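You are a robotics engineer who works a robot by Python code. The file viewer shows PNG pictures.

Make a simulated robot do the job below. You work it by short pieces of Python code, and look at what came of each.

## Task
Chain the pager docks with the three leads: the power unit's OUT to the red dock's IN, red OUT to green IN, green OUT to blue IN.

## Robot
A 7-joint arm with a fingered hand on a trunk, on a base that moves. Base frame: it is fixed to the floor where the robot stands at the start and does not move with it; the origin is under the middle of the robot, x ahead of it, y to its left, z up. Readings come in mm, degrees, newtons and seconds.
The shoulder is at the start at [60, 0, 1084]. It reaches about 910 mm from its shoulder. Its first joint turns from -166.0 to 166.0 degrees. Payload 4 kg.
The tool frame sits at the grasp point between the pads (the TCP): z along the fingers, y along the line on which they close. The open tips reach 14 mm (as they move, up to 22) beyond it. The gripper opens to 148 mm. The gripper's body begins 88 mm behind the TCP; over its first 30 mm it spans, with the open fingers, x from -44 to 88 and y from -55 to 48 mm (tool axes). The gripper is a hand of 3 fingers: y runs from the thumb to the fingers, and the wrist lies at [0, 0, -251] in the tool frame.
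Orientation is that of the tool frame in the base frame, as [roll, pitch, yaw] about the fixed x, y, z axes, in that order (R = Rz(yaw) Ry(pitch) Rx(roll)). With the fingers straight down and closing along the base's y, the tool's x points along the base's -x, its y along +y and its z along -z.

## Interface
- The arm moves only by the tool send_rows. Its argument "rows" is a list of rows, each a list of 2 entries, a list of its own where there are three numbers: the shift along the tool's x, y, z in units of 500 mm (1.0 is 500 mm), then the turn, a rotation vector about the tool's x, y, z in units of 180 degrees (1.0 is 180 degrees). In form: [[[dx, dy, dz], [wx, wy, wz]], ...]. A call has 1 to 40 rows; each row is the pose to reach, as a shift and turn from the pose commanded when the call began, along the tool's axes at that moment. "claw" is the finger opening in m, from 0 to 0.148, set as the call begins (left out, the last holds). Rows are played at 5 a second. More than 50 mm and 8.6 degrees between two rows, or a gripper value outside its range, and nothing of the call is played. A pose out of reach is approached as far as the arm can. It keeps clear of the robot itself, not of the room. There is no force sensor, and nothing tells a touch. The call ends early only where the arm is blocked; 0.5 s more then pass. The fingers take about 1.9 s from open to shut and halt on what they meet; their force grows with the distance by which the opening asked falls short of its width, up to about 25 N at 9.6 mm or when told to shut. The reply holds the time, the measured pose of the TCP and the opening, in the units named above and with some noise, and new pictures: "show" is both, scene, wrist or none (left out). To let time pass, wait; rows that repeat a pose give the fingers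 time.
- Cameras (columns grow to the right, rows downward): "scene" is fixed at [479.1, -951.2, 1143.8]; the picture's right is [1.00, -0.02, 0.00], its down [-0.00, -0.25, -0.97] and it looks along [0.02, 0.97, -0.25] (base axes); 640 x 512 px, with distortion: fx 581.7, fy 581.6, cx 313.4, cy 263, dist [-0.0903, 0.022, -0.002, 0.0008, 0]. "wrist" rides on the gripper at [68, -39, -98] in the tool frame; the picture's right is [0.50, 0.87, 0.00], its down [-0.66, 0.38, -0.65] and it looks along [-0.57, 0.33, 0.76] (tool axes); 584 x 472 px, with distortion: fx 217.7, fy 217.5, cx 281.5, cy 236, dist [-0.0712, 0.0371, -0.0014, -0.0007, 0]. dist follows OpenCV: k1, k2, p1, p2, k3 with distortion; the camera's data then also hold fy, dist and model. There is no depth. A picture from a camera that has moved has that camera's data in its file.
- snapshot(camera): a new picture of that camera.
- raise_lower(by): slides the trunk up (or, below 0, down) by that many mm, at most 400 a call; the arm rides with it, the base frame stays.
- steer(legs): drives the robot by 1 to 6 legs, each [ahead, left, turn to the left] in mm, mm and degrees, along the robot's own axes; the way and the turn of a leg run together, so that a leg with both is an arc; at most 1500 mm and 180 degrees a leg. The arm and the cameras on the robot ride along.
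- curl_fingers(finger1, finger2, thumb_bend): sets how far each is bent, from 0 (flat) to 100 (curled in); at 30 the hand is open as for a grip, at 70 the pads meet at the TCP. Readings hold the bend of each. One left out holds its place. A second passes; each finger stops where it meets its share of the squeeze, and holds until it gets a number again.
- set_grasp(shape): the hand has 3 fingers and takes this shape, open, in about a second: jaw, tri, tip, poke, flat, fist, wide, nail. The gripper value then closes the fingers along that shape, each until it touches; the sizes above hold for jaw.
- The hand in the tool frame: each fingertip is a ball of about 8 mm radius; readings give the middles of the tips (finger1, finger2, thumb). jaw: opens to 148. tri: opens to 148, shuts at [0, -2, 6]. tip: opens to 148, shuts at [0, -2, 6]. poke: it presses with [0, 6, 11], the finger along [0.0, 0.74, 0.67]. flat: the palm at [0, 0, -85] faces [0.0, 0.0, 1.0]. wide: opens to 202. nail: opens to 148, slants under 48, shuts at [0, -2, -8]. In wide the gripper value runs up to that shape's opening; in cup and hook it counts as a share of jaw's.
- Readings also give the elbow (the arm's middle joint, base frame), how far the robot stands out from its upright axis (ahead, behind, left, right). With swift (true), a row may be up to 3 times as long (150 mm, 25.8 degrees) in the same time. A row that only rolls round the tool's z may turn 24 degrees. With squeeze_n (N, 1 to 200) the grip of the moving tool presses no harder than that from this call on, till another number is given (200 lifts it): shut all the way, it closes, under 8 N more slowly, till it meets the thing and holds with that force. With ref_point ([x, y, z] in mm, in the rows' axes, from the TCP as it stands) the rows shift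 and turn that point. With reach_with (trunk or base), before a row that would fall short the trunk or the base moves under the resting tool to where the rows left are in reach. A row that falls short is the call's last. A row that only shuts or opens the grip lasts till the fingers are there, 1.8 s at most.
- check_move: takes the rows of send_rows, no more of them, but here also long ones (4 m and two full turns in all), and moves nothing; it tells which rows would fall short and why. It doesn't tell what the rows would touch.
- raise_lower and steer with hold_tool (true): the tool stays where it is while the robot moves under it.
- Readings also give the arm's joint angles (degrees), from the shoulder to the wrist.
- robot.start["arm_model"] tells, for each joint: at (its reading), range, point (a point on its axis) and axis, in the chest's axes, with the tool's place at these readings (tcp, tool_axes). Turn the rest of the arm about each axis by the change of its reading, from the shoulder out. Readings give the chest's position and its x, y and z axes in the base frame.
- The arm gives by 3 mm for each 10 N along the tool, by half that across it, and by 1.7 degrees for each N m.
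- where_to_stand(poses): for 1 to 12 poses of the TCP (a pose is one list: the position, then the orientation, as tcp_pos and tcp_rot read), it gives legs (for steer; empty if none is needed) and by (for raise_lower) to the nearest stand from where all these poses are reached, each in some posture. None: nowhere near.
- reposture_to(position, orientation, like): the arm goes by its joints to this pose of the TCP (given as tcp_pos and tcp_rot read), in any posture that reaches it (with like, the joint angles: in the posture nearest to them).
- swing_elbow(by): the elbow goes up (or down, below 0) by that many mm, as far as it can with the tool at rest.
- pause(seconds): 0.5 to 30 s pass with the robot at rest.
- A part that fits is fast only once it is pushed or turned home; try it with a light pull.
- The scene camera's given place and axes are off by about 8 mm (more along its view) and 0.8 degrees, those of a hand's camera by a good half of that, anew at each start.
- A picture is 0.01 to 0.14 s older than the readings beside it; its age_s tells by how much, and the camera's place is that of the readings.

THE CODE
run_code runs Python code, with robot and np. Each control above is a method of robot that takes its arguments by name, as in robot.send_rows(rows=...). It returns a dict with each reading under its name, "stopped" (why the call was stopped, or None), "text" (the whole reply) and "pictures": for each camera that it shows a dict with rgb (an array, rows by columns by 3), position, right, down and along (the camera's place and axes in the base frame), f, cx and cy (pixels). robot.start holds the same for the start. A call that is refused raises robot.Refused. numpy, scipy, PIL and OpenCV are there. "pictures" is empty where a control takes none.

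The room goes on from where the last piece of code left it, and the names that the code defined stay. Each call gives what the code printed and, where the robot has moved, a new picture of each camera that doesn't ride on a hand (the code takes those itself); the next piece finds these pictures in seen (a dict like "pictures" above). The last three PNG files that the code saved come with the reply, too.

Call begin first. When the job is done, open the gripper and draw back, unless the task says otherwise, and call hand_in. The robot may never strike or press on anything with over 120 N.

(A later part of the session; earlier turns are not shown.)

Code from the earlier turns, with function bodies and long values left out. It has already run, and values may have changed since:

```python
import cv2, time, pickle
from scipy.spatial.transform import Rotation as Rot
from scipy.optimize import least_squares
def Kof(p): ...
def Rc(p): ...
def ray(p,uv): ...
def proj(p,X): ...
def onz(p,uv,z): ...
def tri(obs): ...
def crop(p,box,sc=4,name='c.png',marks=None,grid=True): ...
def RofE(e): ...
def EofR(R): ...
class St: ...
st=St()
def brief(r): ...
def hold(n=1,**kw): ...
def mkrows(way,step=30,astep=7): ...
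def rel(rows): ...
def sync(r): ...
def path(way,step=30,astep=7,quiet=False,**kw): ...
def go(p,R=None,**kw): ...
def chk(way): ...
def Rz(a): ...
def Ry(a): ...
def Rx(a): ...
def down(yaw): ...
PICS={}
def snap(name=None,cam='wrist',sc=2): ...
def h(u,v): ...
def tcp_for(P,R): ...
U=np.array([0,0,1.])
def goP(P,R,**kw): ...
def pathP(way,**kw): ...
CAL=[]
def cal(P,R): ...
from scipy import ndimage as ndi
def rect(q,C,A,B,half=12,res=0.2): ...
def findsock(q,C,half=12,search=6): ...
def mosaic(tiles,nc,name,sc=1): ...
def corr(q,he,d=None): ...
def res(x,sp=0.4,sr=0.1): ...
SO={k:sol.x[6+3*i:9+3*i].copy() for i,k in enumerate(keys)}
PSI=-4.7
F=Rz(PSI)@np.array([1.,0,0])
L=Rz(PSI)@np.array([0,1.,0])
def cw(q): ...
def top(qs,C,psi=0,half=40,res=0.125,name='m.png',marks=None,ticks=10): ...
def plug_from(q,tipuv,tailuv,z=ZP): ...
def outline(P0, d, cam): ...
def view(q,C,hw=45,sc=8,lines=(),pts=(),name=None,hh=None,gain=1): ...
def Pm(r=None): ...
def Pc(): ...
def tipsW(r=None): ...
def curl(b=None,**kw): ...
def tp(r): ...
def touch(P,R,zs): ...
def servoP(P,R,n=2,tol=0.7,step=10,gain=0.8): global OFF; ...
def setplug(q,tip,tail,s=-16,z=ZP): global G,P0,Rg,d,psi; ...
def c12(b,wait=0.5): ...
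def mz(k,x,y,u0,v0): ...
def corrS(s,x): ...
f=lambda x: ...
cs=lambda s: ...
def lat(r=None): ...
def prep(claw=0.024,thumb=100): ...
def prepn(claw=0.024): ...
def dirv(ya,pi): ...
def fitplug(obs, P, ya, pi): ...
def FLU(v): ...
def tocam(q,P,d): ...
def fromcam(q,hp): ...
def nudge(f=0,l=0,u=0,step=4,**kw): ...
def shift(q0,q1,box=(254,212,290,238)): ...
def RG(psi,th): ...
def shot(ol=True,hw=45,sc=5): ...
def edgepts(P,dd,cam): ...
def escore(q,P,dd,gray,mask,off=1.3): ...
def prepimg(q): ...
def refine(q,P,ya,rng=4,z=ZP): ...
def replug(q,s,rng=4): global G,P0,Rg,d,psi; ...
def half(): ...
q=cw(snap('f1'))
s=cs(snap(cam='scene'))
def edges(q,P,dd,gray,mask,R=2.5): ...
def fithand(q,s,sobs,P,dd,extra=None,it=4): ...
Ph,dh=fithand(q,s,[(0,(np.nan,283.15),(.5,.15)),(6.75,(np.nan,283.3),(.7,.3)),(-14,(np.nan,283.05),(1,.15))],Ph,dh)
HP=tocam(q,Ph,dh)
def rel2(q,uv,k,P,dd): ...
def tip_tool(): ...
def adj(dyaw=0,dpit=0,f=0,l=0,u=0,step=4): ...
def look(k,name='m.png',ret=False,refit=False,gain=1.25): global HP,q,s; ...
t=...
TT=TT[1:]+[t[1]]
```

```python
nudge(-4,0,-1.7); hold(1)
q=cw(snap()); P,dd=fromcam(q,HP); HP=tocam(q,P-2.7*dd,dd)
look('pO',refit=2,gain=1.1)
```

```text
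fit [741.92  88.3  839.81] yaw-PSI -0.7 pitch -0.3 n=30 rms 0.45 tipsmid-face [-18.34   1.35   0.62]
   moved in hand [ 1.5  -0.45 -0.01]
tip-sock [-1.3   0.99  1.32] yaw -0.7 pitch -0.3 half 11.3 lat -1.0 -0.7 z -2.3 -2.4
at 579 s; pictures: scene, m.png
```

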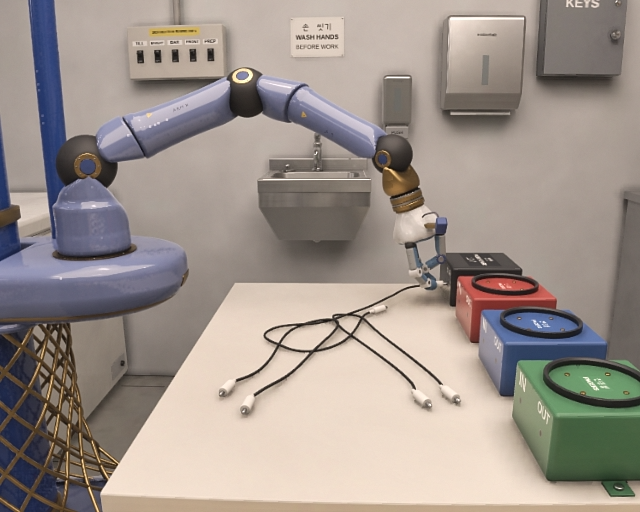

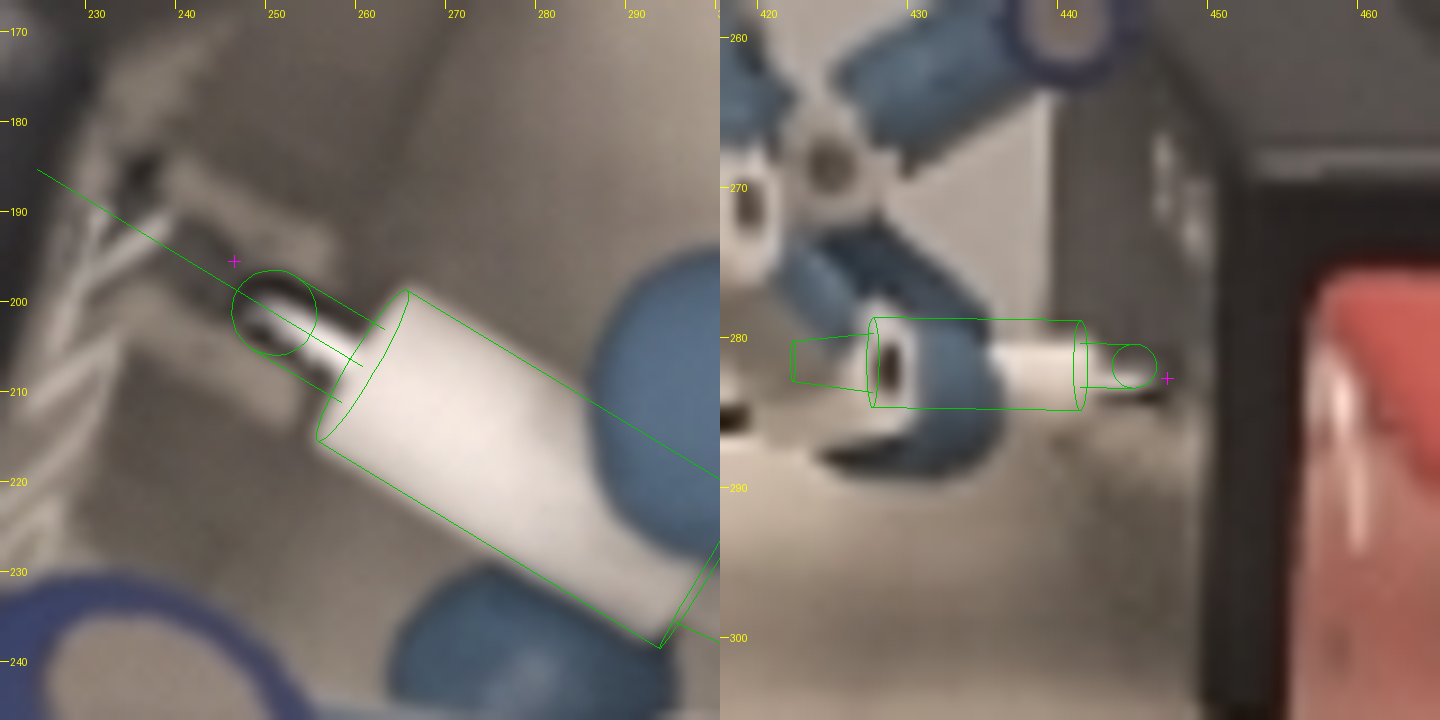

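```python
def planepts(k,f0,f1,l0,l1,z,res=0.6):
    ff,ll=np.meshgrid(np.arange(f0,f1,res),np.arange(l0,l1,res)); return (SO[k]+ff.ravel()[:,None]*F+ll.ravel()[:,None]*L+z*U)
def facepts(k,l0,l1,u0,u1,res=0.6):
    ll,uu=np.meshgrid(np.arange(l0,l1,res),np.arange(u0,u1,res)); return (SO[k]+ll.ravel()[:,None]*L+uu.ravel()[:,None]*U)
HANDMASK=None
def handmask():
    m=np.zeros((472,584),np.uint8)
    poly=np.array([(0,472),(0,420),(60,415),(110,345),(200,238),(222,222),(250,225),(262,228),(280,195),(345,180),(430,195),(480,350),(520,430),(584,430),(584,472)])
    cv2.fillPoly(m,[poly],1); return ndi.binary_dilation(m,iterations=3)
HANDMASK=handmask()
def shifted(q,t):
    q2=dict(q); q2['position']=q['position']+t; return q2
def register(qr,qc,X,verbose=True):
    def ok(q,X):
        uv=proj(q,X); z=((X-q['position'])@Rc(q))[:,2]; g=(uv[:,0]>8)&(uv[:,0]<575)&(uv[:,1]>8)&(uv[:,1]<463)&(z>15)
        ui=np.clip(uv.astype(int),0,[583,471]); return g&~HANDMASK[ui[:,1],ui[:,0]]
    X=X[ok(qr,X)&ok(qc,X)]; t=np.zeros(3)
    for sg in(2.5,1.0):
        hp=lambda q:(lambda g:ndi.gaussian_filter(g,sg)-ndi.gaussian_filter(g,8))(q['rgb'].astype(np.float32).mean(2))
        A,B=hp(qr),hp(qc); ua=proj(qr,X); a=ndi.map_coordinates(A,[ua[:,1],ua[:,0]],order=1); a/=a.std()
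        def f(t):
            ub=proj(shifted(qc,t),X); b=ndi.map_coordinates(B,[ub[:,1],ub[:,0]],order=1); return np.r_[b/b.std()-a,t*0.3]
        so=least_squares(f,t,diff_step=None,x_scale=1,jac=lambda t:np.array([(f(t+e)-f(t-e))/.2 for e in .1*np.eye(3)]).T); t=so.x
    if verbose: print('   reg n',len(X),'t',FLU(t),'ncc %.3f'%(1-np.mean(so.fun[:-3]**2)/2))
    return shifted(qc,t)
qr=cw(PICS['f1']); o,r_=ray(qr,(212.9,179.3)); Xs=o+r_*((SO['pO']-o)@r_); qr=shifted(qr,SO['pO']-Xs)
XP=planepts('pO',8,100,-22,90,36)
qq=register(qr,q,XP); P,dd=fromcam(qq,HP); e=FLU(P+9.5*dd-SO['pO']); print(e)
def m1dir(q,k):
    v=SO[k]-q['position']; n=np.cross(F,v); n/=np.linalg.norm(n); return n*np.sign(n[2])
print('n1',FLU(m1dir(q,'pO')),'m1',FLU(m1dir(q,'pO'))@e,'n2',FLU(m1dir(s,'pO')))
def topedge(s,P,dd,ss=(-9,-7,-5,-3)):
    n=np.cross(dd,P-s['position']); n/=np.linalg.norm(n); n*=np.sign(n[2]); g=s['rgb'].astype(float).min(2); out=[]
    for s_ in ss:
        t=np.arange(1.5,10,0.1); uv=proj(s,P+s_*dd+t[:,None]*n); pr=ndi.map_coordinates(g,[uv[:,1],uv[:,0]],order=3)
        gr=-np.gradient(pr); i=gr.argmax(); w=np.clip(gr-gr[i]*.5,0,None); out.append((t*w).sum()/w.sum()-5.6)
    return np.array(out)
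print('top edge vs model',topedge(s,P,dd))
```

```text
reg n 22594 t [ 1.61 -1.02 -1.42] ncc 0.990
[ 0.31 -0.02 -0.1 ]
n1 [0.   0.86 0.51] m1 -0.06989154598219757 n2 [-0.    0.28  0.96]
top edge vs model [-1.46 -1.28 -1.1  -0.97]
at 579 s; pictures: none, as the robot has not moved
```

```python
def alongray(q,HP,s,dm2):
    P,dd=fromcam(q,HP); v=P-q['position']; v/=np.linalg.norm(v); n2=np.cross(F,P-s['position']); n2/=np.linalg.norm(n2); n2*=np.sign(n2[2])
    return tocam(q,P+v*dm2/(v@n2),dd)
HP=alongray(qq,HP,s,-0.8)
HPc=HP
def meas(k,gain=1.1,track=True):
    global q,s,HPc
    q=register(qr,cw(snap()),XP,False); s=cs(snap(cam='scene'))
    P,dd=fromcam(q,HP); e=FLU(P+9.5*dd-SO[k])
    Pp,dp=fromcam(q,HPc); v=Pp-q['position'];v/=np.linalg.norm(v)
    gray,mask=prepimg(q); o=np.arange(-4,1.6,.5); b=o[np.argmax([escore(q,Pp+a*dp,dp,gray,mask) for a in o])]; Pp=Pp+b*dp
    import io,contextlib
    with contextlib.redirect_stdout(io.StringIO()):
        P2,d2=fithand(q,s,[],Pp,dp,extra=lambda a,b:[(a-Pp)@v/0.1,(b-dp)@v/0.003])
    HPc=tocam(q,P2,d2); e2=FLU(P2+9.5*d2-SO[k])
    print('hand',e,'| plug tip',e2,'yaw %.1f'%(np.degrees(np.arctan2(d2[1],d2[0]))-PSI),'edge %.1f'%np.median(topedge(s,P2,d2)),lat())
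    tile=view(q,P2+0*d2,40,6,outline(P2,d2,q['position'])[2:4]+outline(P2,d2,q['position'])[6:7],pts=[SO[k]],gain=gain)
    return e,e2,tile
TT=[]
e,e2,t=meas('pO')
for i in range(8):
    nudge(0 if i==0 else 1.0,np.clip(-0.7*e[1],-1,1),np.clip(-0.7*e[2],-1,1)); hold(1); e,e2,t=meas('pO'); TT.append(t)
    if e[0]-e2[0]>1.8: break
TT.append(view(s,SO['pO']-10*F,20,12))
mosaic(TT,3,'m.png')
```

```text
hand [ 0.5   0.6  -1.11] | plug tip [ 0.51  0.6  -1.18] yaw -0.8 edge -0.4 half 11.3 lat -1.0 -0.7 z -2.3 -2.4
hand [ 0.67 -0.39 -1.44] | plug tip [ 0.34 -0.99 -1.94] yaw -0.4 edge -1.2 half 11.8 lat -1.0 -2.5 z -2.3 -1.8
hand [ 1.63  0.57 -0.19] | plug tip [ 1.15  0.7  -0.36] yaw 0.9 edge -0.2 half 11.8 lat -1.0 -2.5 z -2.3 -1.8
hand [ 1.63  0.54 -0.24] | plug tip [ 1.18  0.73 -0.44] yaw 0.8 edge -0.1 half 11.8 lat -1.0 -2.5 z -2.3 -1.8
hand [ 2.38 -0.02 -0.47] | plug tip [ 1.38  0.85 -0.35] yaw 2.4 edge -0.6 half 11.8 lat -1.0 -0.5 z -2.3 -2.4
hand [3.62 0.09 0.42] | plug tip [1.65 0.44 0.15] yaw 1.8 edge -0.7 half 11.6 lat 0.3 -0.5 z -2.1 -2.4
at 583 s; pictures: scene, m.png
```

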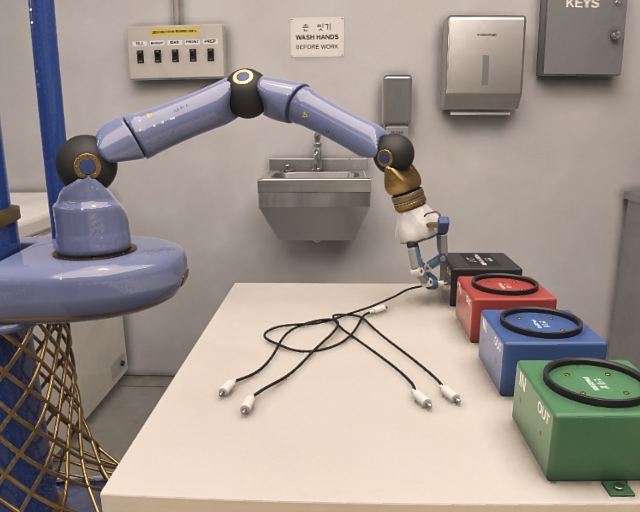

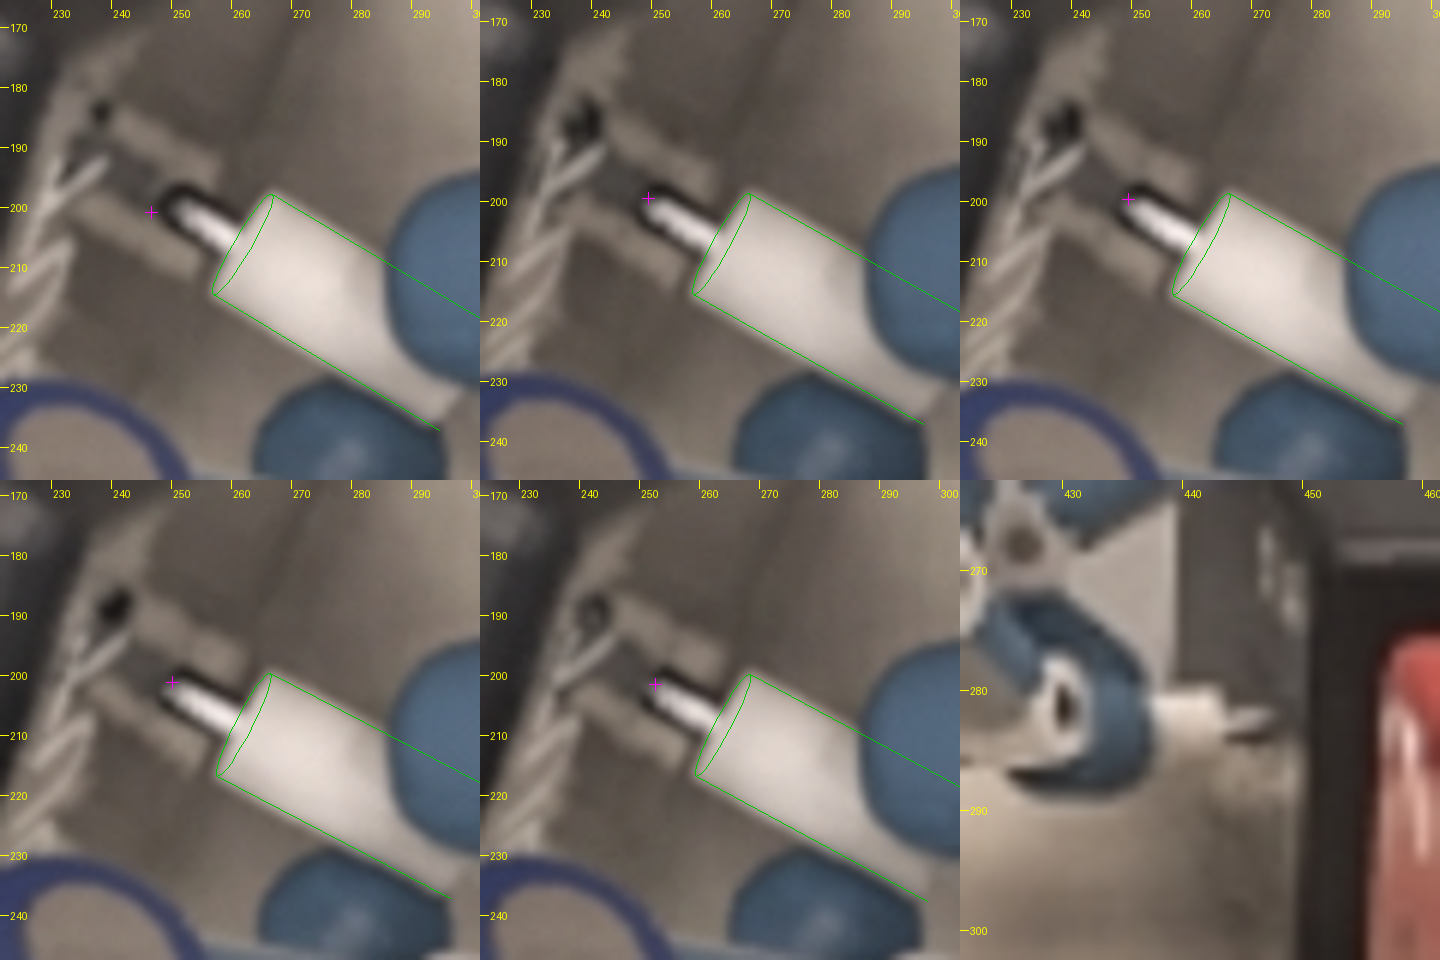

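```python
TT=[]
r=hold(3,squeeze_n=14); print(tp(r)); e,e2,t=meas('pO'); TT.append(t)
c12(90); e,e2,t=meas('pO'); TT.append(t)
for i in range(3):
    nudge(1.2,np.clip(-0.6*(e[1]-.4),-1,1),np.clip(-0.6*(e[2]-.2),-1,1)); hold(1); e,e2,t=meas('pO'); TT.append(t)
    if e[0]-e2[0]>5: break
TT.append(view(s,SO['pO']-10*F,20,12))
mosaic(TT,3,'m.png')
```

```text
[71.0, 70.0, 100.0] [[10.6, 6.5, -2.1], [-12.7, 6.7, -2.4], [0.2, 26.6, -41.9]] gap 31.8
hand [3.61 0.11 0.38] | plug tip [1.69 0.44 0.02] yaw 1.6 edge -0.6 half 11.6 lat 0.3 -0.5 z -2.1 -2.4
c 90 [71.0, 71.0, 100.0] [[11.3, 5.4, -1.1], [-10.9, 5.4, -1.1]] [840.79 840.82]
hand [3.3  0.12 0.36] | plug tip [ 1.74  0.55 -0.03] yaw 2.5 edge -0.7 half 11.1 lat -1.0 -0.8 z -1.1 -1.1
hand [ 4.45 -0.87  0.  ] | plug tip [2.47 0.38 0.05] yaw 4.0 edge -0.6 half 11.1 lat -1.0 -0.8 z -1.1 -1.1
hand [ 5.14 -0.01 -0.31] | plug tip [ 2.6   0.93 -0.54] yaw 3.3 edge -0.3 half 11.1 lat -1.0 -0.8 z -1.1 -1.1
hand [6.6  0.12 0.67] | plug tip [2.96 0.42 0.04] yaw 2.2 edge -0.5 half 11.2 lat -1.0 0.7 z -1.1 -1.0
at 587 s; pictures: scene, m.png
```

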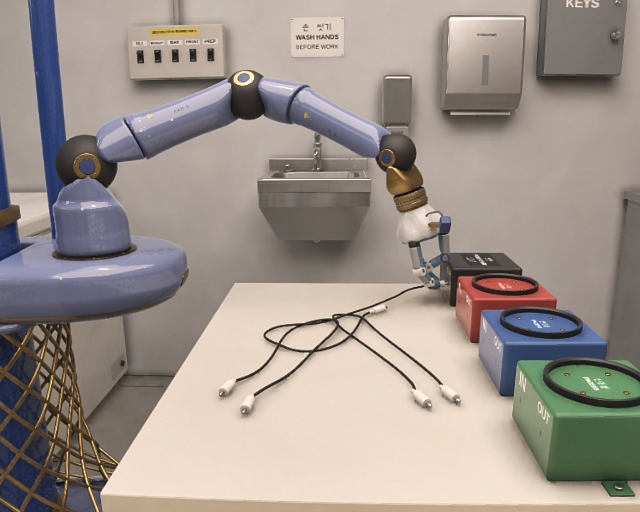

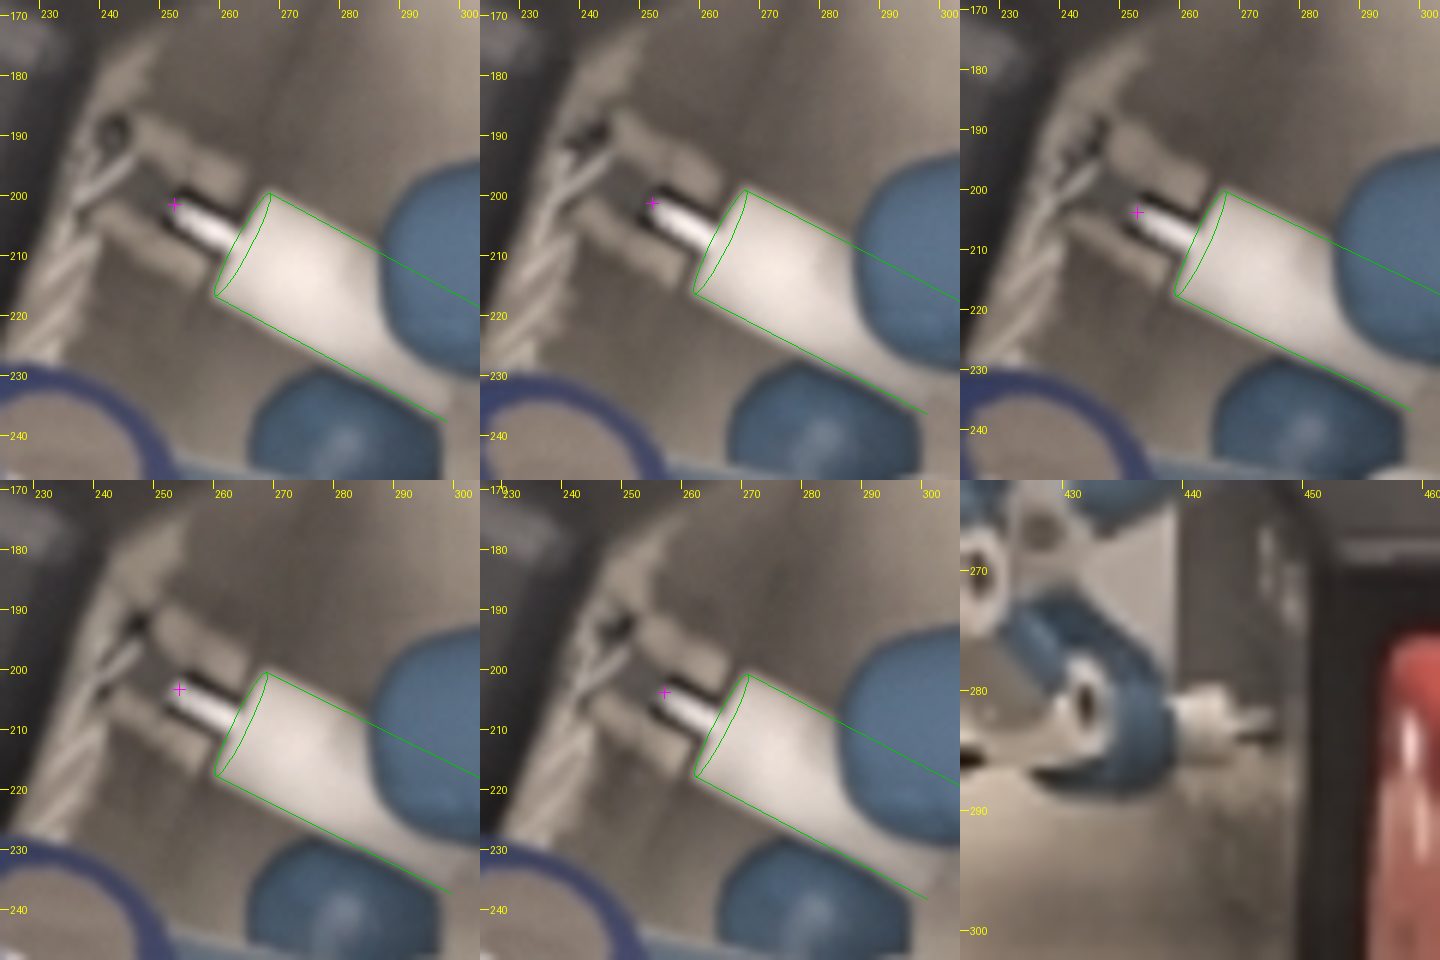

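```python
TT=[]
hold(1,squeeze_n=200)
c12(90); e,e2,t=meas('pO'); TT.append(t)
for i in range(4):
    nudge(1.2,np.clip(-0.6*(e[1]-.8),-1,1),np.clip(-0.6*(e[2]-.4),-1,1)); hold(1); e,e2,t=meas('pO'); TT.append(t)
    if e[0]-e2[0]>6.5: break
TT.append(view(s,SO['pO']-10*F,20,12))
mosaic(TT,3,'m.png')
```

```text
c 90 [71.0, 71.0, 100.0] [[11.0, 3.4, 0.2], [-11.3, 5.2, -0.8]] [839.64 840.01]
hand [ 5.86 -0.08  0.64] | plug tip [3.04 0.35 0.07] yaw 2.5 edge -0.7 half 11.2 lat -2.6 -1.1 z 0.2 -0.8
hand [6.77 0.2  0.07] | plug tip [ 3.37  0.8  -0.41] yaw 2.9 edge -0.3 half 10.7 lat -2.6 -1.1 z 0.2 -0.6
hand [ 7.54  0.09 -0.05] | plug tip [ 3.52  0.67 -0.53] yaw 3.1 edge -0.2 half 10.6 lat -2.6 -0.3 z 0.2 -1.2
hand [8.97 0.33 0.29] | plug tip [ 3.82  0.54 -0.43] yaw 2.4 edge -0.2 half 10.6 lat -2.6 -0.3 z 0.2 -1.2
hand [10.33  0.39  0.86] | plug tip [ 4.05  0.26 -0.09] yaw 1.5 edge 0.1 half 10.6 lat -2.6 -0.3 z 0.2 -1.2
at 593 s; pictures: scene, m.png
```

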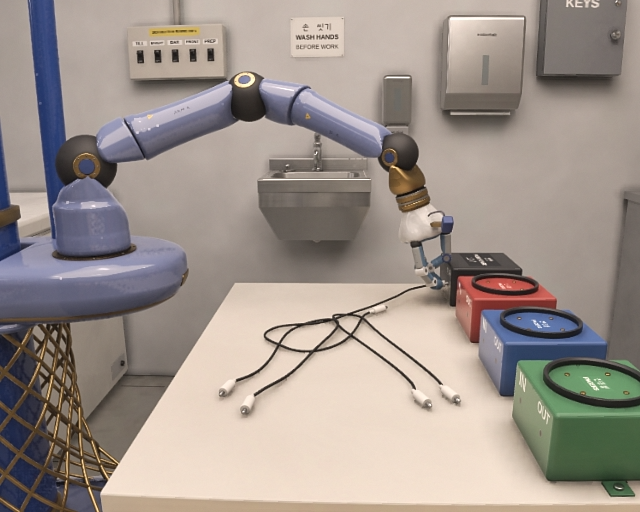

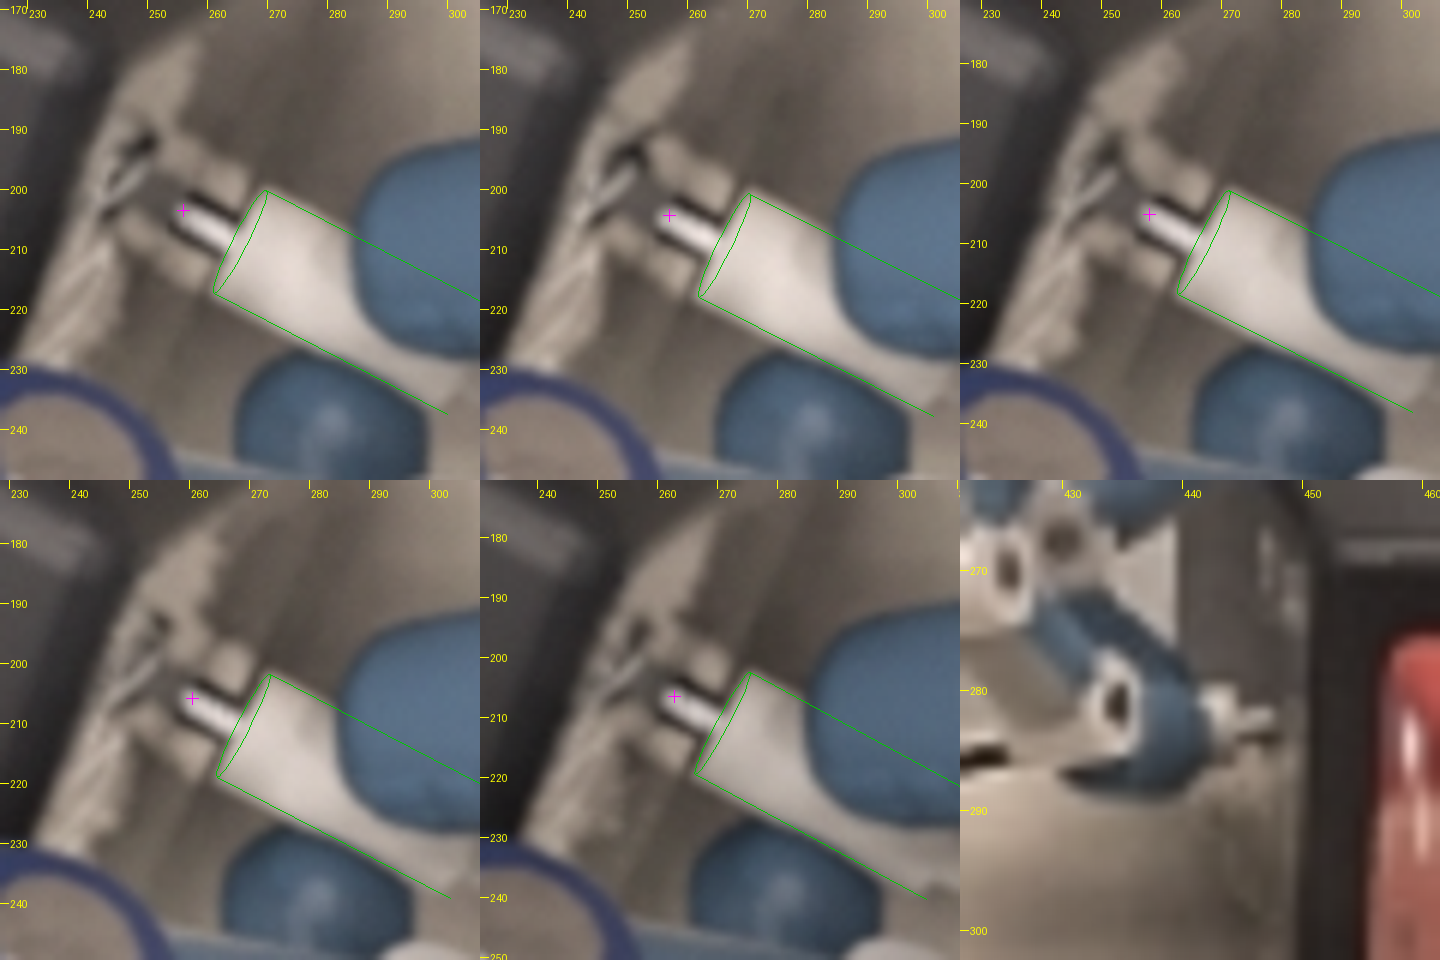

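```python
TT=[]
c12(65.5); e,e2,t=meas('pO'); TT.append(t); TT.append(view(s,SO['pO']-18*F,20,12))
robot.pause(seconds=1); e,e2,t=meas('pO'); TT.append(t); 
mosaic(TT,3,'m.png'); print(FLU(tipsW()[0]-SO['pO']),FLU(tipsW()[1]-SO['pO']))
```

```text
c 65.5 [63.0, 65.0, 100.0] [[17.5, 11.0, 6.5], [-14.3, 9.1, 4.6]] [833.11 835.6 ]
hand [13.19  2.67  1.03] | plug tip [ 4.44  0.89 -0.94] yaw -0.8 edge 0.9 half 15.9 lat 0.8 0.7 z 6.5 4.6
hand [13.18  2.16  1.11] | plug tip [ 4.37  0.81 -0.62] yaw -0.7 edge 0.7 half 15.9 lat 0.8 0.7 z 6.5 4.6
[-21.67 -12.99  -5.33] [-17.16  18.51  -2.84]
at 596 s; pictures: scene, m.png
```

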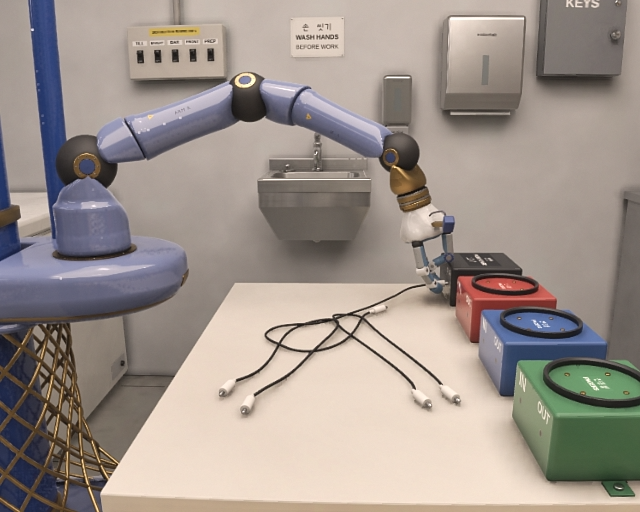

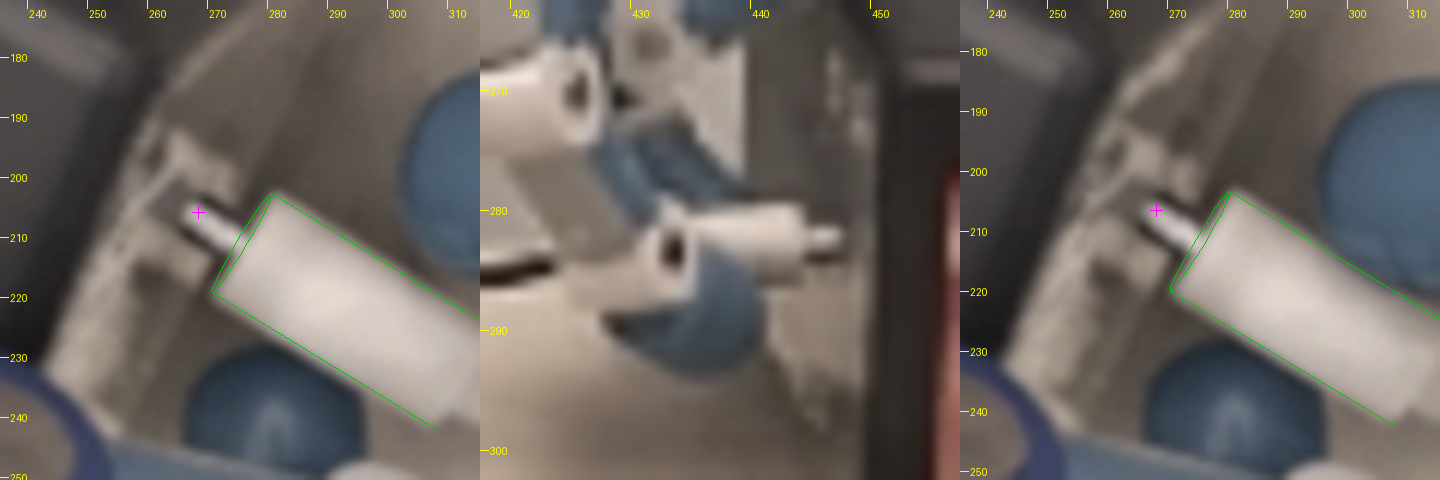

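```python
def regq():
    q0=cw(snap()); q=register(qr,q0,XP,False); q['tpr']=q0['tp']+q['position']-q0['position']; return q
def pinch(k,pt,q): return FLU(q['tpr']+q['tR']@np.array(pt)-SO[k])
def moveto(k,pt,tgt,n=3,tol=0.45,step=4,axes=(1,1,1)):
    global q
    q=regq()
    for i in range(n):
        e=(np.array(tgt)-pinch(k,pt,q))*np.array(axes)
        if np.abs(e).max()<tol: break
        nudge(*(e*(1 if i==0 else 0.8)),step=step); hold(1); q=regq()
    print('pinch at',pinch(k,pt,q))
PJ=(0,6.2,6)
c12(64)
moveto('pO',PJ,(-20,0,-1),n=1)
moveto('pO',PJ,(-39,0.3,-1.3))
TT=[]
def both(k):
    global q,s
    q=regq(); s=cs(snap(cam='scene'))
    return [view(q,SO[k]-18*F,48,5,pts=[SO[k]]),view(s,SO[k]-20*F,20,12)]
TT+=both('pO')
hold(1,squeeze_n=7.9); c12(67); c12(68); print(lat()); TT+=both('pO')
mosaic(TT,2,'m.png')
```

```text
c 64 [64.0, 64.0, 100.0] [[17.8, 10.0, 6.4], [-15.6, 8.6, 6.1]] [832.05 832.86]
pinch at [-20.74   0.19   0.13]
pinch at [-38.66   0.94  -1.79]
c 67 [67.0, 67.0, 100.0] [[12.4, 7.5, 6.0], [-11.6, 7.7, 6.4]] [835.98 835.58]
c 68 [68.0, 67.0, 100.0] [[10.0, 6.3, 5.4], [-11.0, 6.5, 6.7]] [836.96 835.71]
half 10.5 lat 0.5 0.1 z 5.4 6.7
at 605 s; pictures: scene, m.png
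```

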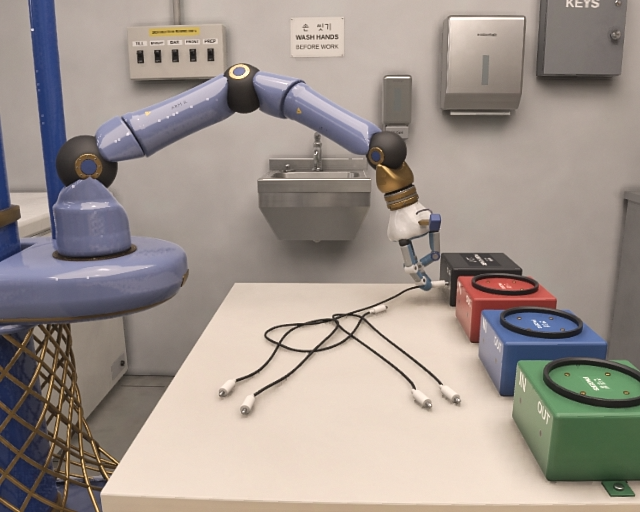

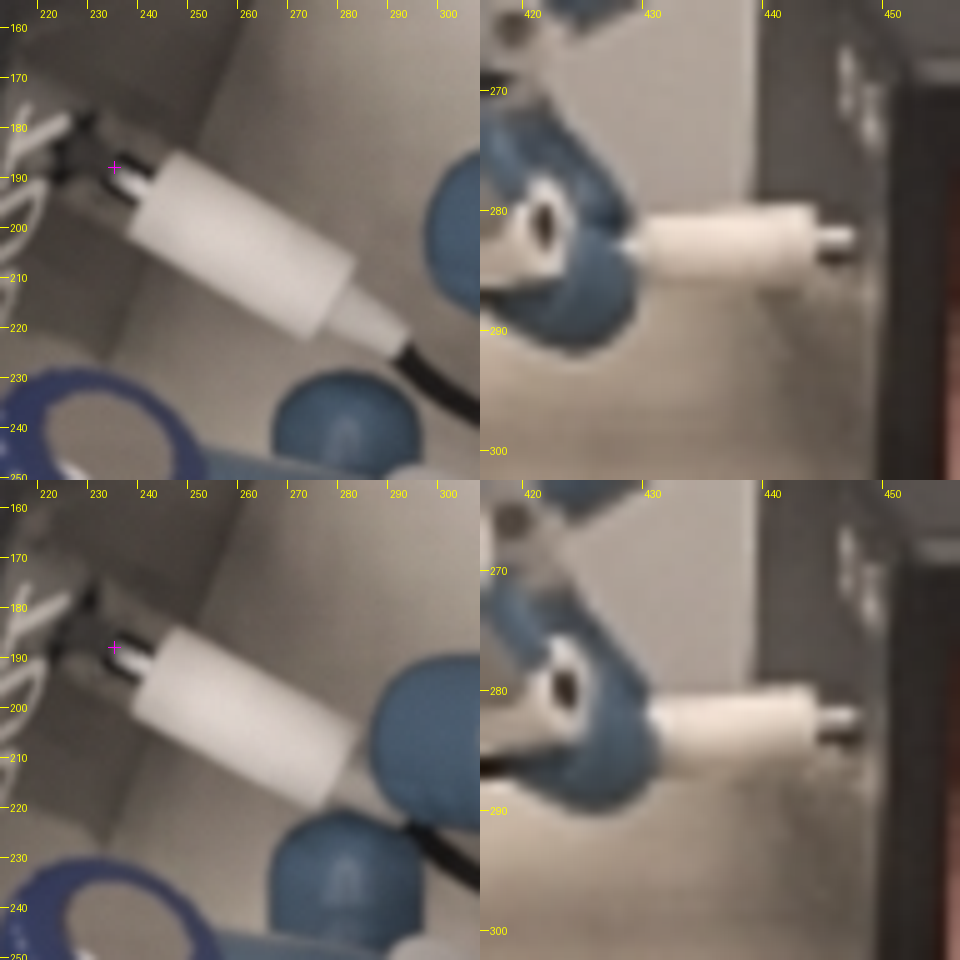

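```python
import io,contextlib
def depth(k,q,guess):
    gray,mask=prepimg(q); best=None
    c=[(escore(q,SO[k]+(g-9.5)*dirv(PSI+ya,0)+l*L,dirv(PSI+ya,0),gray,mask),g,ya,l) for g in np.arange(guess-1.5,10.1,.5) for ya in(-4,-2,0,2,4) for l in(-.5,0.3,1)]
    _,g,ya,l=max(c); dp=dirv(PSI+ya,0); Pp=SO[k]+(g-9.5)*dp+l*L; v=Pp-q['position'];v/=np.linalg.norm(v)
    with contextlib.redirect_stdout(io.StringIO()):
        P2,d2=fithand(q,None,[],Pp,dp,extra=lambda a,b:[(a-Pp)@v/0.1,(b-dp)@v/0.003],it=3)
    return P2,d2
def pushlook(k,pt,guess):
    global q,s
    q=regq(); s=cs(snap(cam='scene')); P2,d2=depth(k,q,guess); e=pinch(k,pt,q); cmd=FLU(st.p+st.R@np.array(pt)-SO[k])
    print('pinch',e,'lag %.1f'%(cmd-e)[0],'| gap %.2f'%(-FLU(P2-SO[k])[0]),'yaw %.1f'%(np.degrees(np.arctan2(d2[1],d2[0]))-PSI),'edge',topedge(s,P2,d2,(-16,-10,-4)),lat())
    return e,9.5+FLU(P2-SO[k])[0],(cmd-e)[0],[view(q,P2-8*d2,40,6,outline(P2,d2,q['position'])[2:4]+outline(P2,d2,q['position'])[6:7],pts=[SO[k]]),view(s,SO[k]-18*F,20,12)]
c12(68.8); TT=[]
e,dep,lag0,t=pushlook('pO',PJ,4)
for i in range(6):
    nudge(1.5,np.clip(-0.6*(e[1]-.3),-1,1),np.clip(-0.6*(e[2]+.3),-1,1)); hold(1); e,dep,lag,t=pushlook('pO',PJ,dep); TT.append(t)
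    if lag-lag0>4.5 or dep>9.2: break
mosaic([t[0] for t in TT[-3:]]+[t[1] for t in TT[-3:]],len(TT[-3:]),'m.png')
```

```text
c 68.8 [68.0, 67.0, 100.0] [[10.0, 6.3, 5.4], [-11.0, 6.5, 6.7]] [836.96 835.71]
pinch [-38.72   0.95  -1.77] lag 0.0 | gap 6.35 yaw 2.8 edge [-1.39 -1.19 -0.02] half 10.5 lat 0.5 0.1 z 5.4 6.7
pinch [-37.63  -0.36  -0.08] lag 0.4 | gap 6.06 yaw 3.8 edge [-1.23 -1.07  0.19] half 10.2 lat 0.5 -0.8 z 5.4 6.5
pinch [-35.35  -1.57   1.18] lag -0.4 | gap 2.04 yaw 4.5 edge [-1.28 -1.13 -1.04] half 10.4 lat 0.5 -0.3 z 5.4 6.4
pinch [-32.31   0.36  -0.05] lag -1.9 | gap 1.45 yaw 5.8 edge [-1.44 -1.26 -1.61] half 10.4 lat 0.2 0.7 z 5.9 6.3
pinch [-33.42   0.45  -1.48] lag 0.7 | gap 1.52 yaw 6.4 edge [-2.5  -1.07 -1.43] half 10.3 lat 0.3 -0.1 z 5.5 6.9
pinch [-30.07   0.19   0.71] lag -1.1 | gap 2.40 yaw 4.6 edge [-2.07 -1.37 -1.39] half 11.2 lat -3.3 -1.0 z 5.7 6.4
pinch [-29.06   0.54  -0.34] lag -0.7 | gap 2.59 yaw 5.7 edge [-2.82 -1.34 -1.31] half 11.2 lat 0.0 0.5 z 5.9 5.2
at 613 s; pictures: scene, m.png
```

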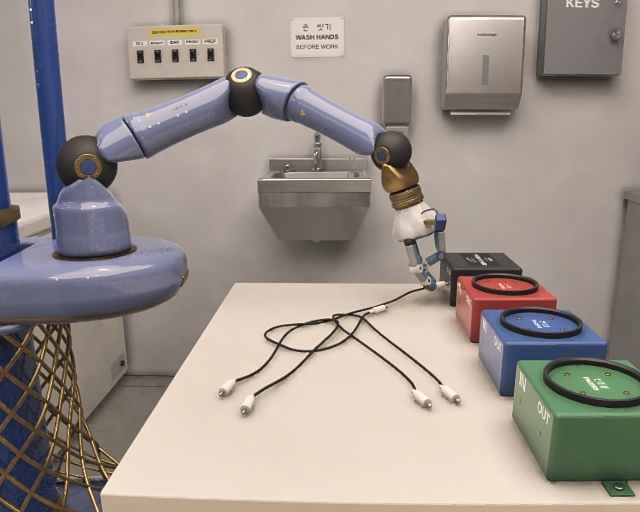

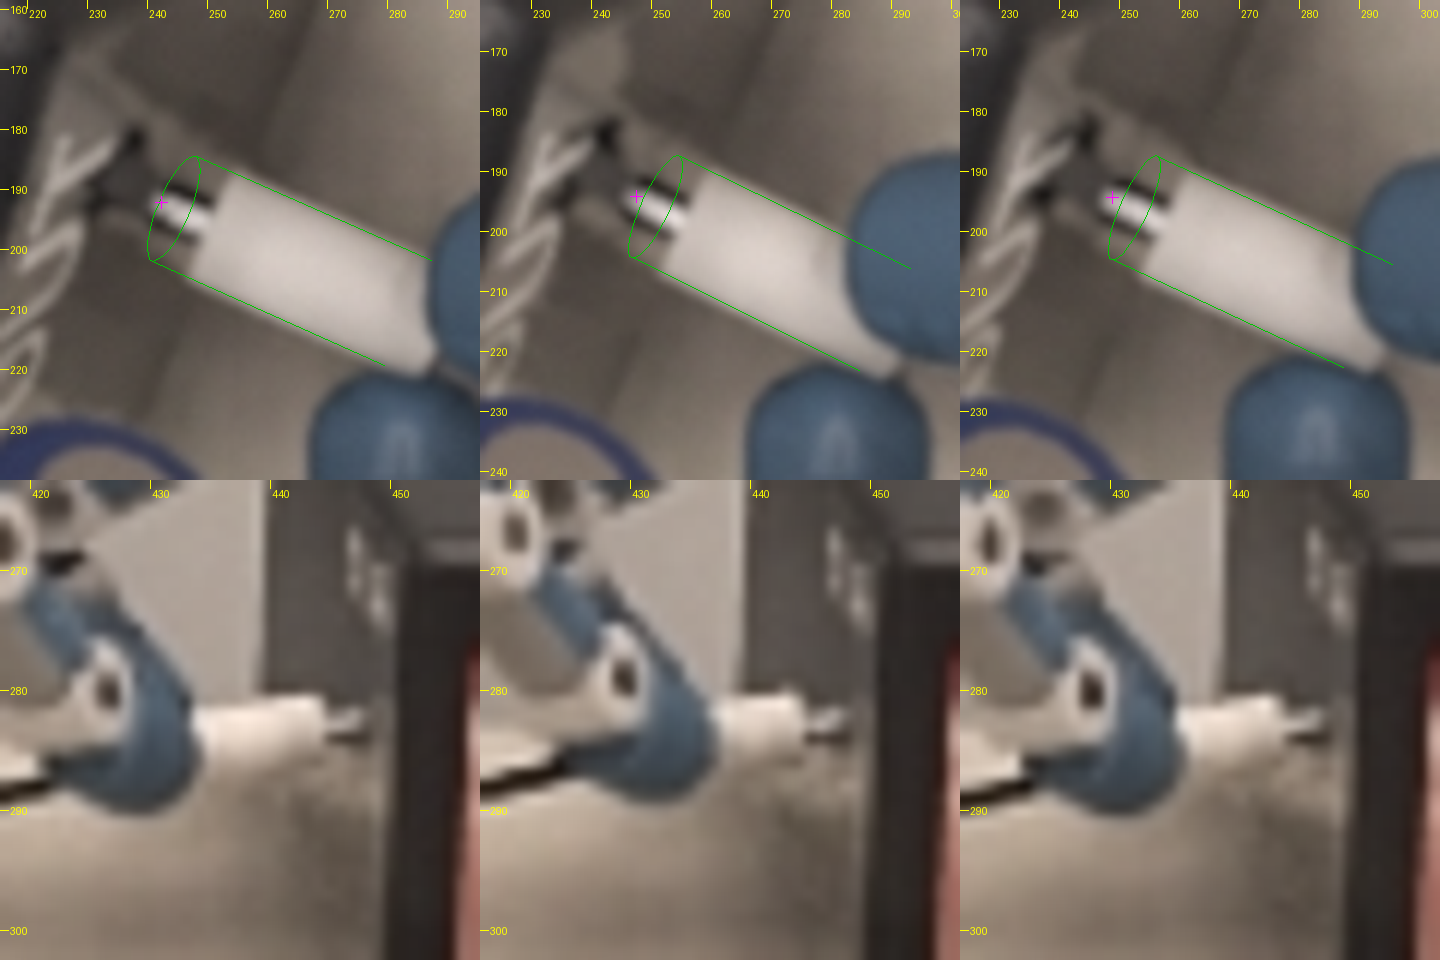

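```python
c12(63)
nudge(-6,0,0); nudge(-25,0,50,step=10)
prepn(0.027)
PN=(0,4.5,-5)
def goto_rel(k,pt,tgt,step=8,R=None):
    R=st.R if R is None else R
    return go(SO[k]+tgt[0]*F+tgt[1]*L+tgt[2]*U-R@np.array(pt),R,quiet=True,step=step,astep=4)
Ri=RG(PSI,20)
goto_rel('pO',PN,(-39,0,30),R=Ri)
goto_rel('pO',PN,(-39,0,8)); hold(2)
moveto('pO',PN,(-38.5,-1,-2.5),n=3)
mosaic(both('pO'),2,'m.png')
```

```text
c 63 [63.0, 63.0, 100.0] [[17.3, 10.3, 6.2], [-17.9, 10.1, 5.7]] [836.42 837.08]
nail [68.0, 68.0, 56.0] [[18.1, 11.2, -8.5], [-18.5, 9.7, -7.7], [-0.2, -22.5, -7.6]] gap 27.4
prep [68.0, 68.0, 100.0] [[18.1, 11.2, -8.5], [-18.5, 9.7, -7.7], [0.8, 28.8, -38.1]] gap 24.8
pinch at [-37.88  -0.04  -1.67]
at 632 s; pictures: scene, m.png
```

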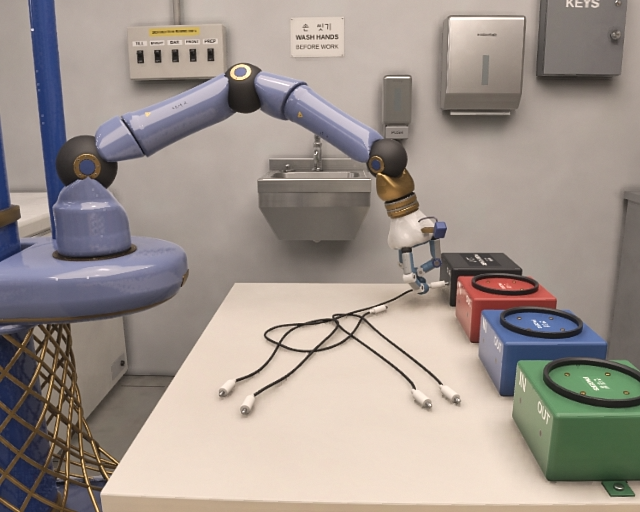

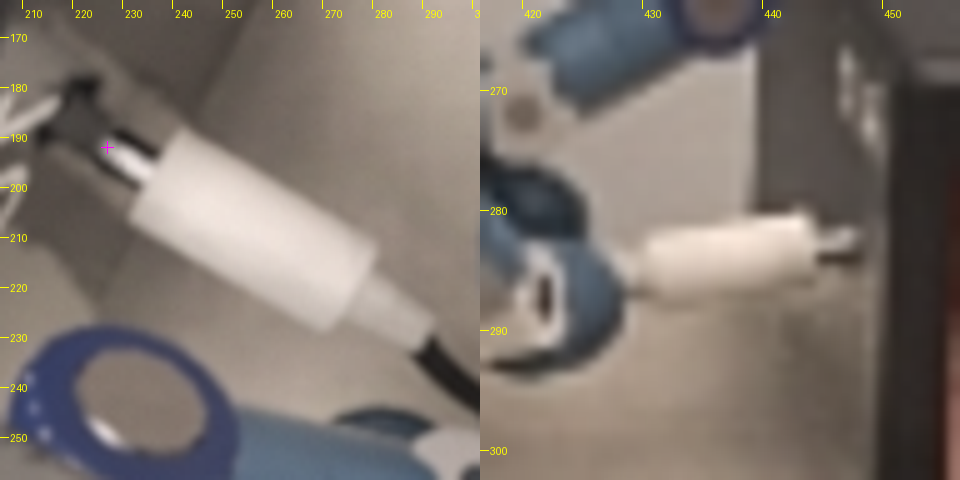

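```python
_edgepts=edgepts; NOTIP=[False]
def edgepts(P,dd,cam):
    X,N,Wt=_edgepts(P,dd,cam)
    if NOTIP[0]:
        Wt=Wt.copy(); keep=Wt>0; Wt[np.abs(N@dd)>.99]*=2; return X[keep],N[keep],Wt[keep]
    return X,N,Wt
_depth=depth
def depth(k,q,guess):
    NOTIP[0]=True
    try: return _depth(k,q,guess)
    finally: NOTIP[0]=False
def tipmid(): return np.mean(np.array(st.last['fingertips'][:2]),axis=0)
TT=[]
nudge(0,-0.5,-1); hold(2,squeeze_n=7.9)
e,dep,lag0,t=pushlook('pO',PN,3); TT.append(t)
c12(88,1.5); e,dep,lag0,t=pushlook('pO',tipmid(),3); TT.append(t)
nudge(0.5,-e[1]*.8,-e[2]*.8); hold(2); e,dep,lag0,t=pushlook('pO',tipmid(),3); TT.append(t)
mosaic([t[0] for t in TT[-3:]]+[t[1] for t in TT[-3:]],len(TT[-3:]),'m.png')
```

```text
pinch [-38.36  -1.36  -2.18] lag -1.2 | gap 6.71 yaw 5.8 edge [-2.26 -1.28 -0.86] half 18.3 lat 0.6 -0.8 z -8.5 -7.7
c 88 [73.0, 74.0, 100.0] [[8.9, 4.6, -6.9], [-7.9, 5.7, -8.0]] [837.45 838.11]
pinch [-38.97  -2.46  -1.34] lag -2.0 | gap 6.47 yaw 6.8 edge [-1.76 -0.55 -0.55] half 8.4 lat -0.5 1.0 z -6.9 -8.0
pinch [-40.56   2.42  -1.09] lag 0.1 | gap 6.42 yaw 4.1 edge [-0.99 -0.91  0.2 ] half 8.4 lat -0.5 1.0 z -6.9 -8.0
at 638 s; pictures: scene, m.png
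```

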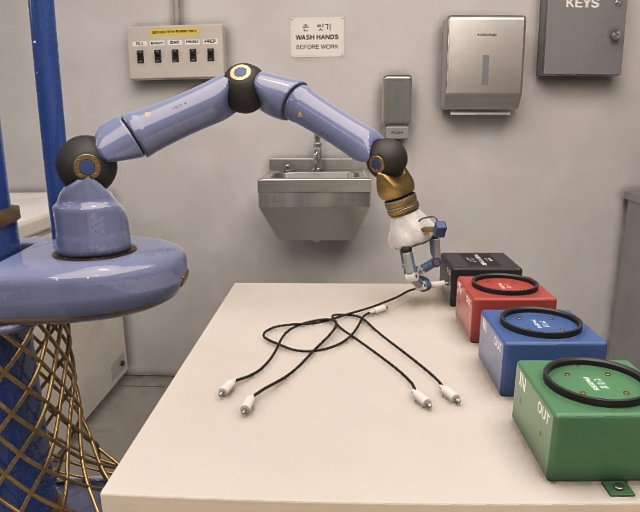

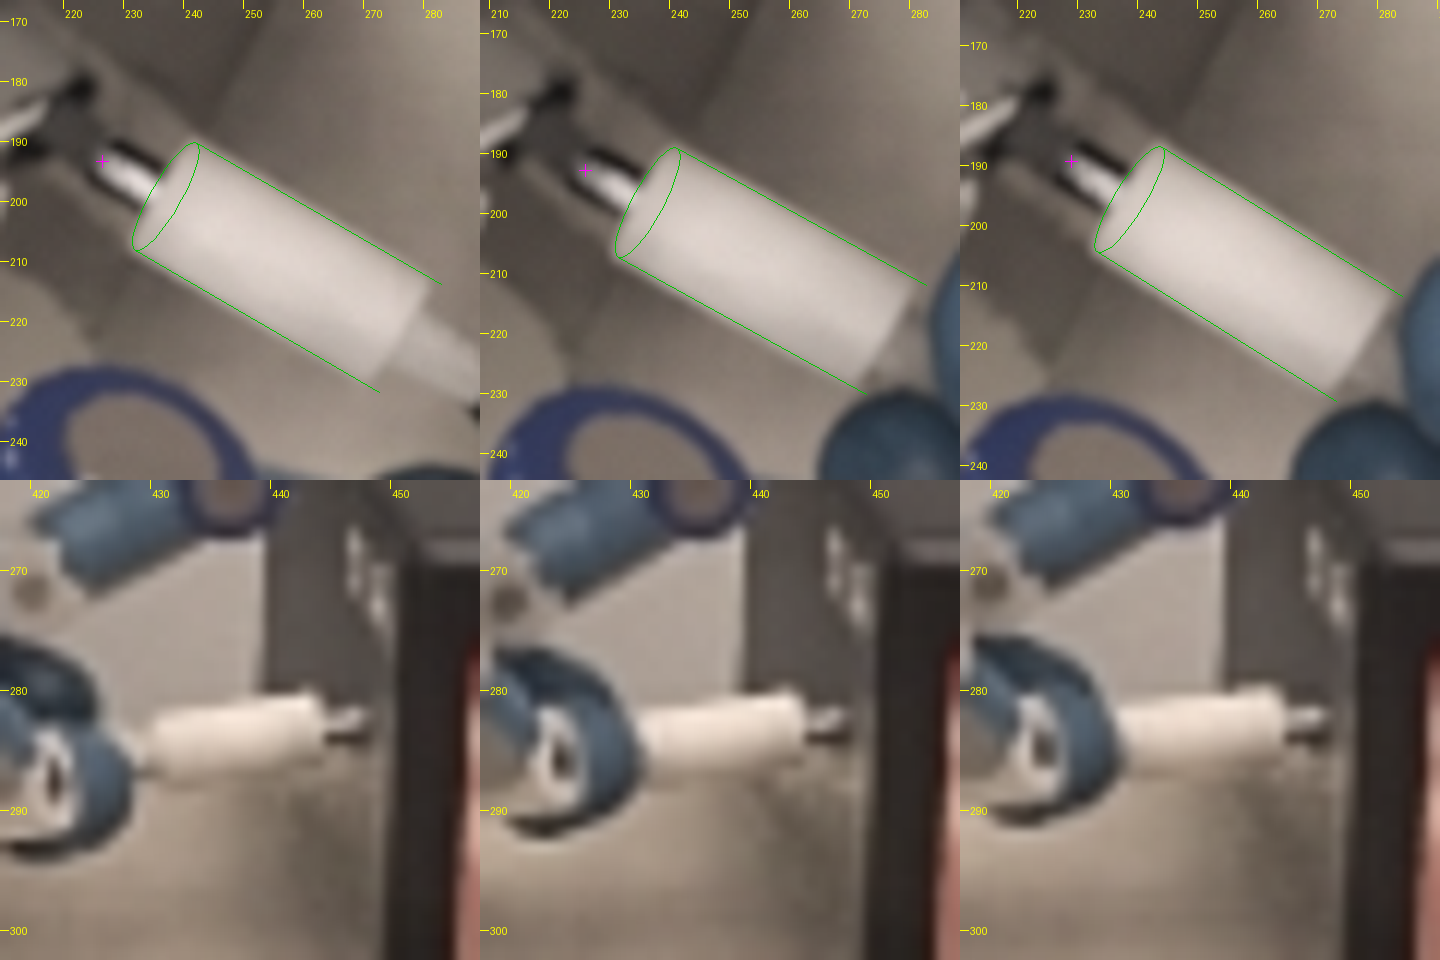

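```python
Ms=[];ts=[]
for c_ in CAL:
    cq=cw(c_); Ms.append(c_['tR'].T@Rc(cq)); ts.append(c_['tR'].T@(cq['position']-c_['tp']))
RTC=Rot.from_matrix(Ms).mean().as_matrix(); TTC=np.mean(ts,0); print(TTC,np.std(ts,0))
def toolpose(q):
    R=Rc(q)@RTC.T; return q['position']-R@TTC,R
def pinch(k,pt,q):
    p,R=toolpose(q); return FLU(p+R@np.array(pt)-SO[k])
for i in range(2):
    hold(2); e,dep,lag0,t=pushlook('pO',tipmid(),3); print(FLU(q['tpr']-q['tp']),st.last['tcp_pos'],st.last['tcp_rot'],st.last['chest position'])
```

```text
[  68.71  -39.16 -101.21] [0.83 0.82 0.86]
pinch [-42.03   2.28  -1.25] lag 1.5 | gap 6.39 yaw 4.0 edge [-1.06 -0.9   0.31] half 8.4 lat -0.5 1.0 z -6.9 -8.0
[ 0.22  0.5  -0.24] [719.4, 91.5, 832.3] [-160.3, -0.1, -94.4] [14.3, 159.6, 1062.4]
pinch [-42.02   2.28  -1.25] lag 1.5 | gap 6.39 yaw 4.1 edge [-1.05 -0.9   0.11] half 8.4 lat -0.5 1.0 z -6.9 -8.0
[ 0.23  0.51 -0.24] [719.4, 91.5, 832.3] [-160.3, -0.1, -94.4] [14.3, 159.6, 1062.4]
at 639 s; pictures: scene
```

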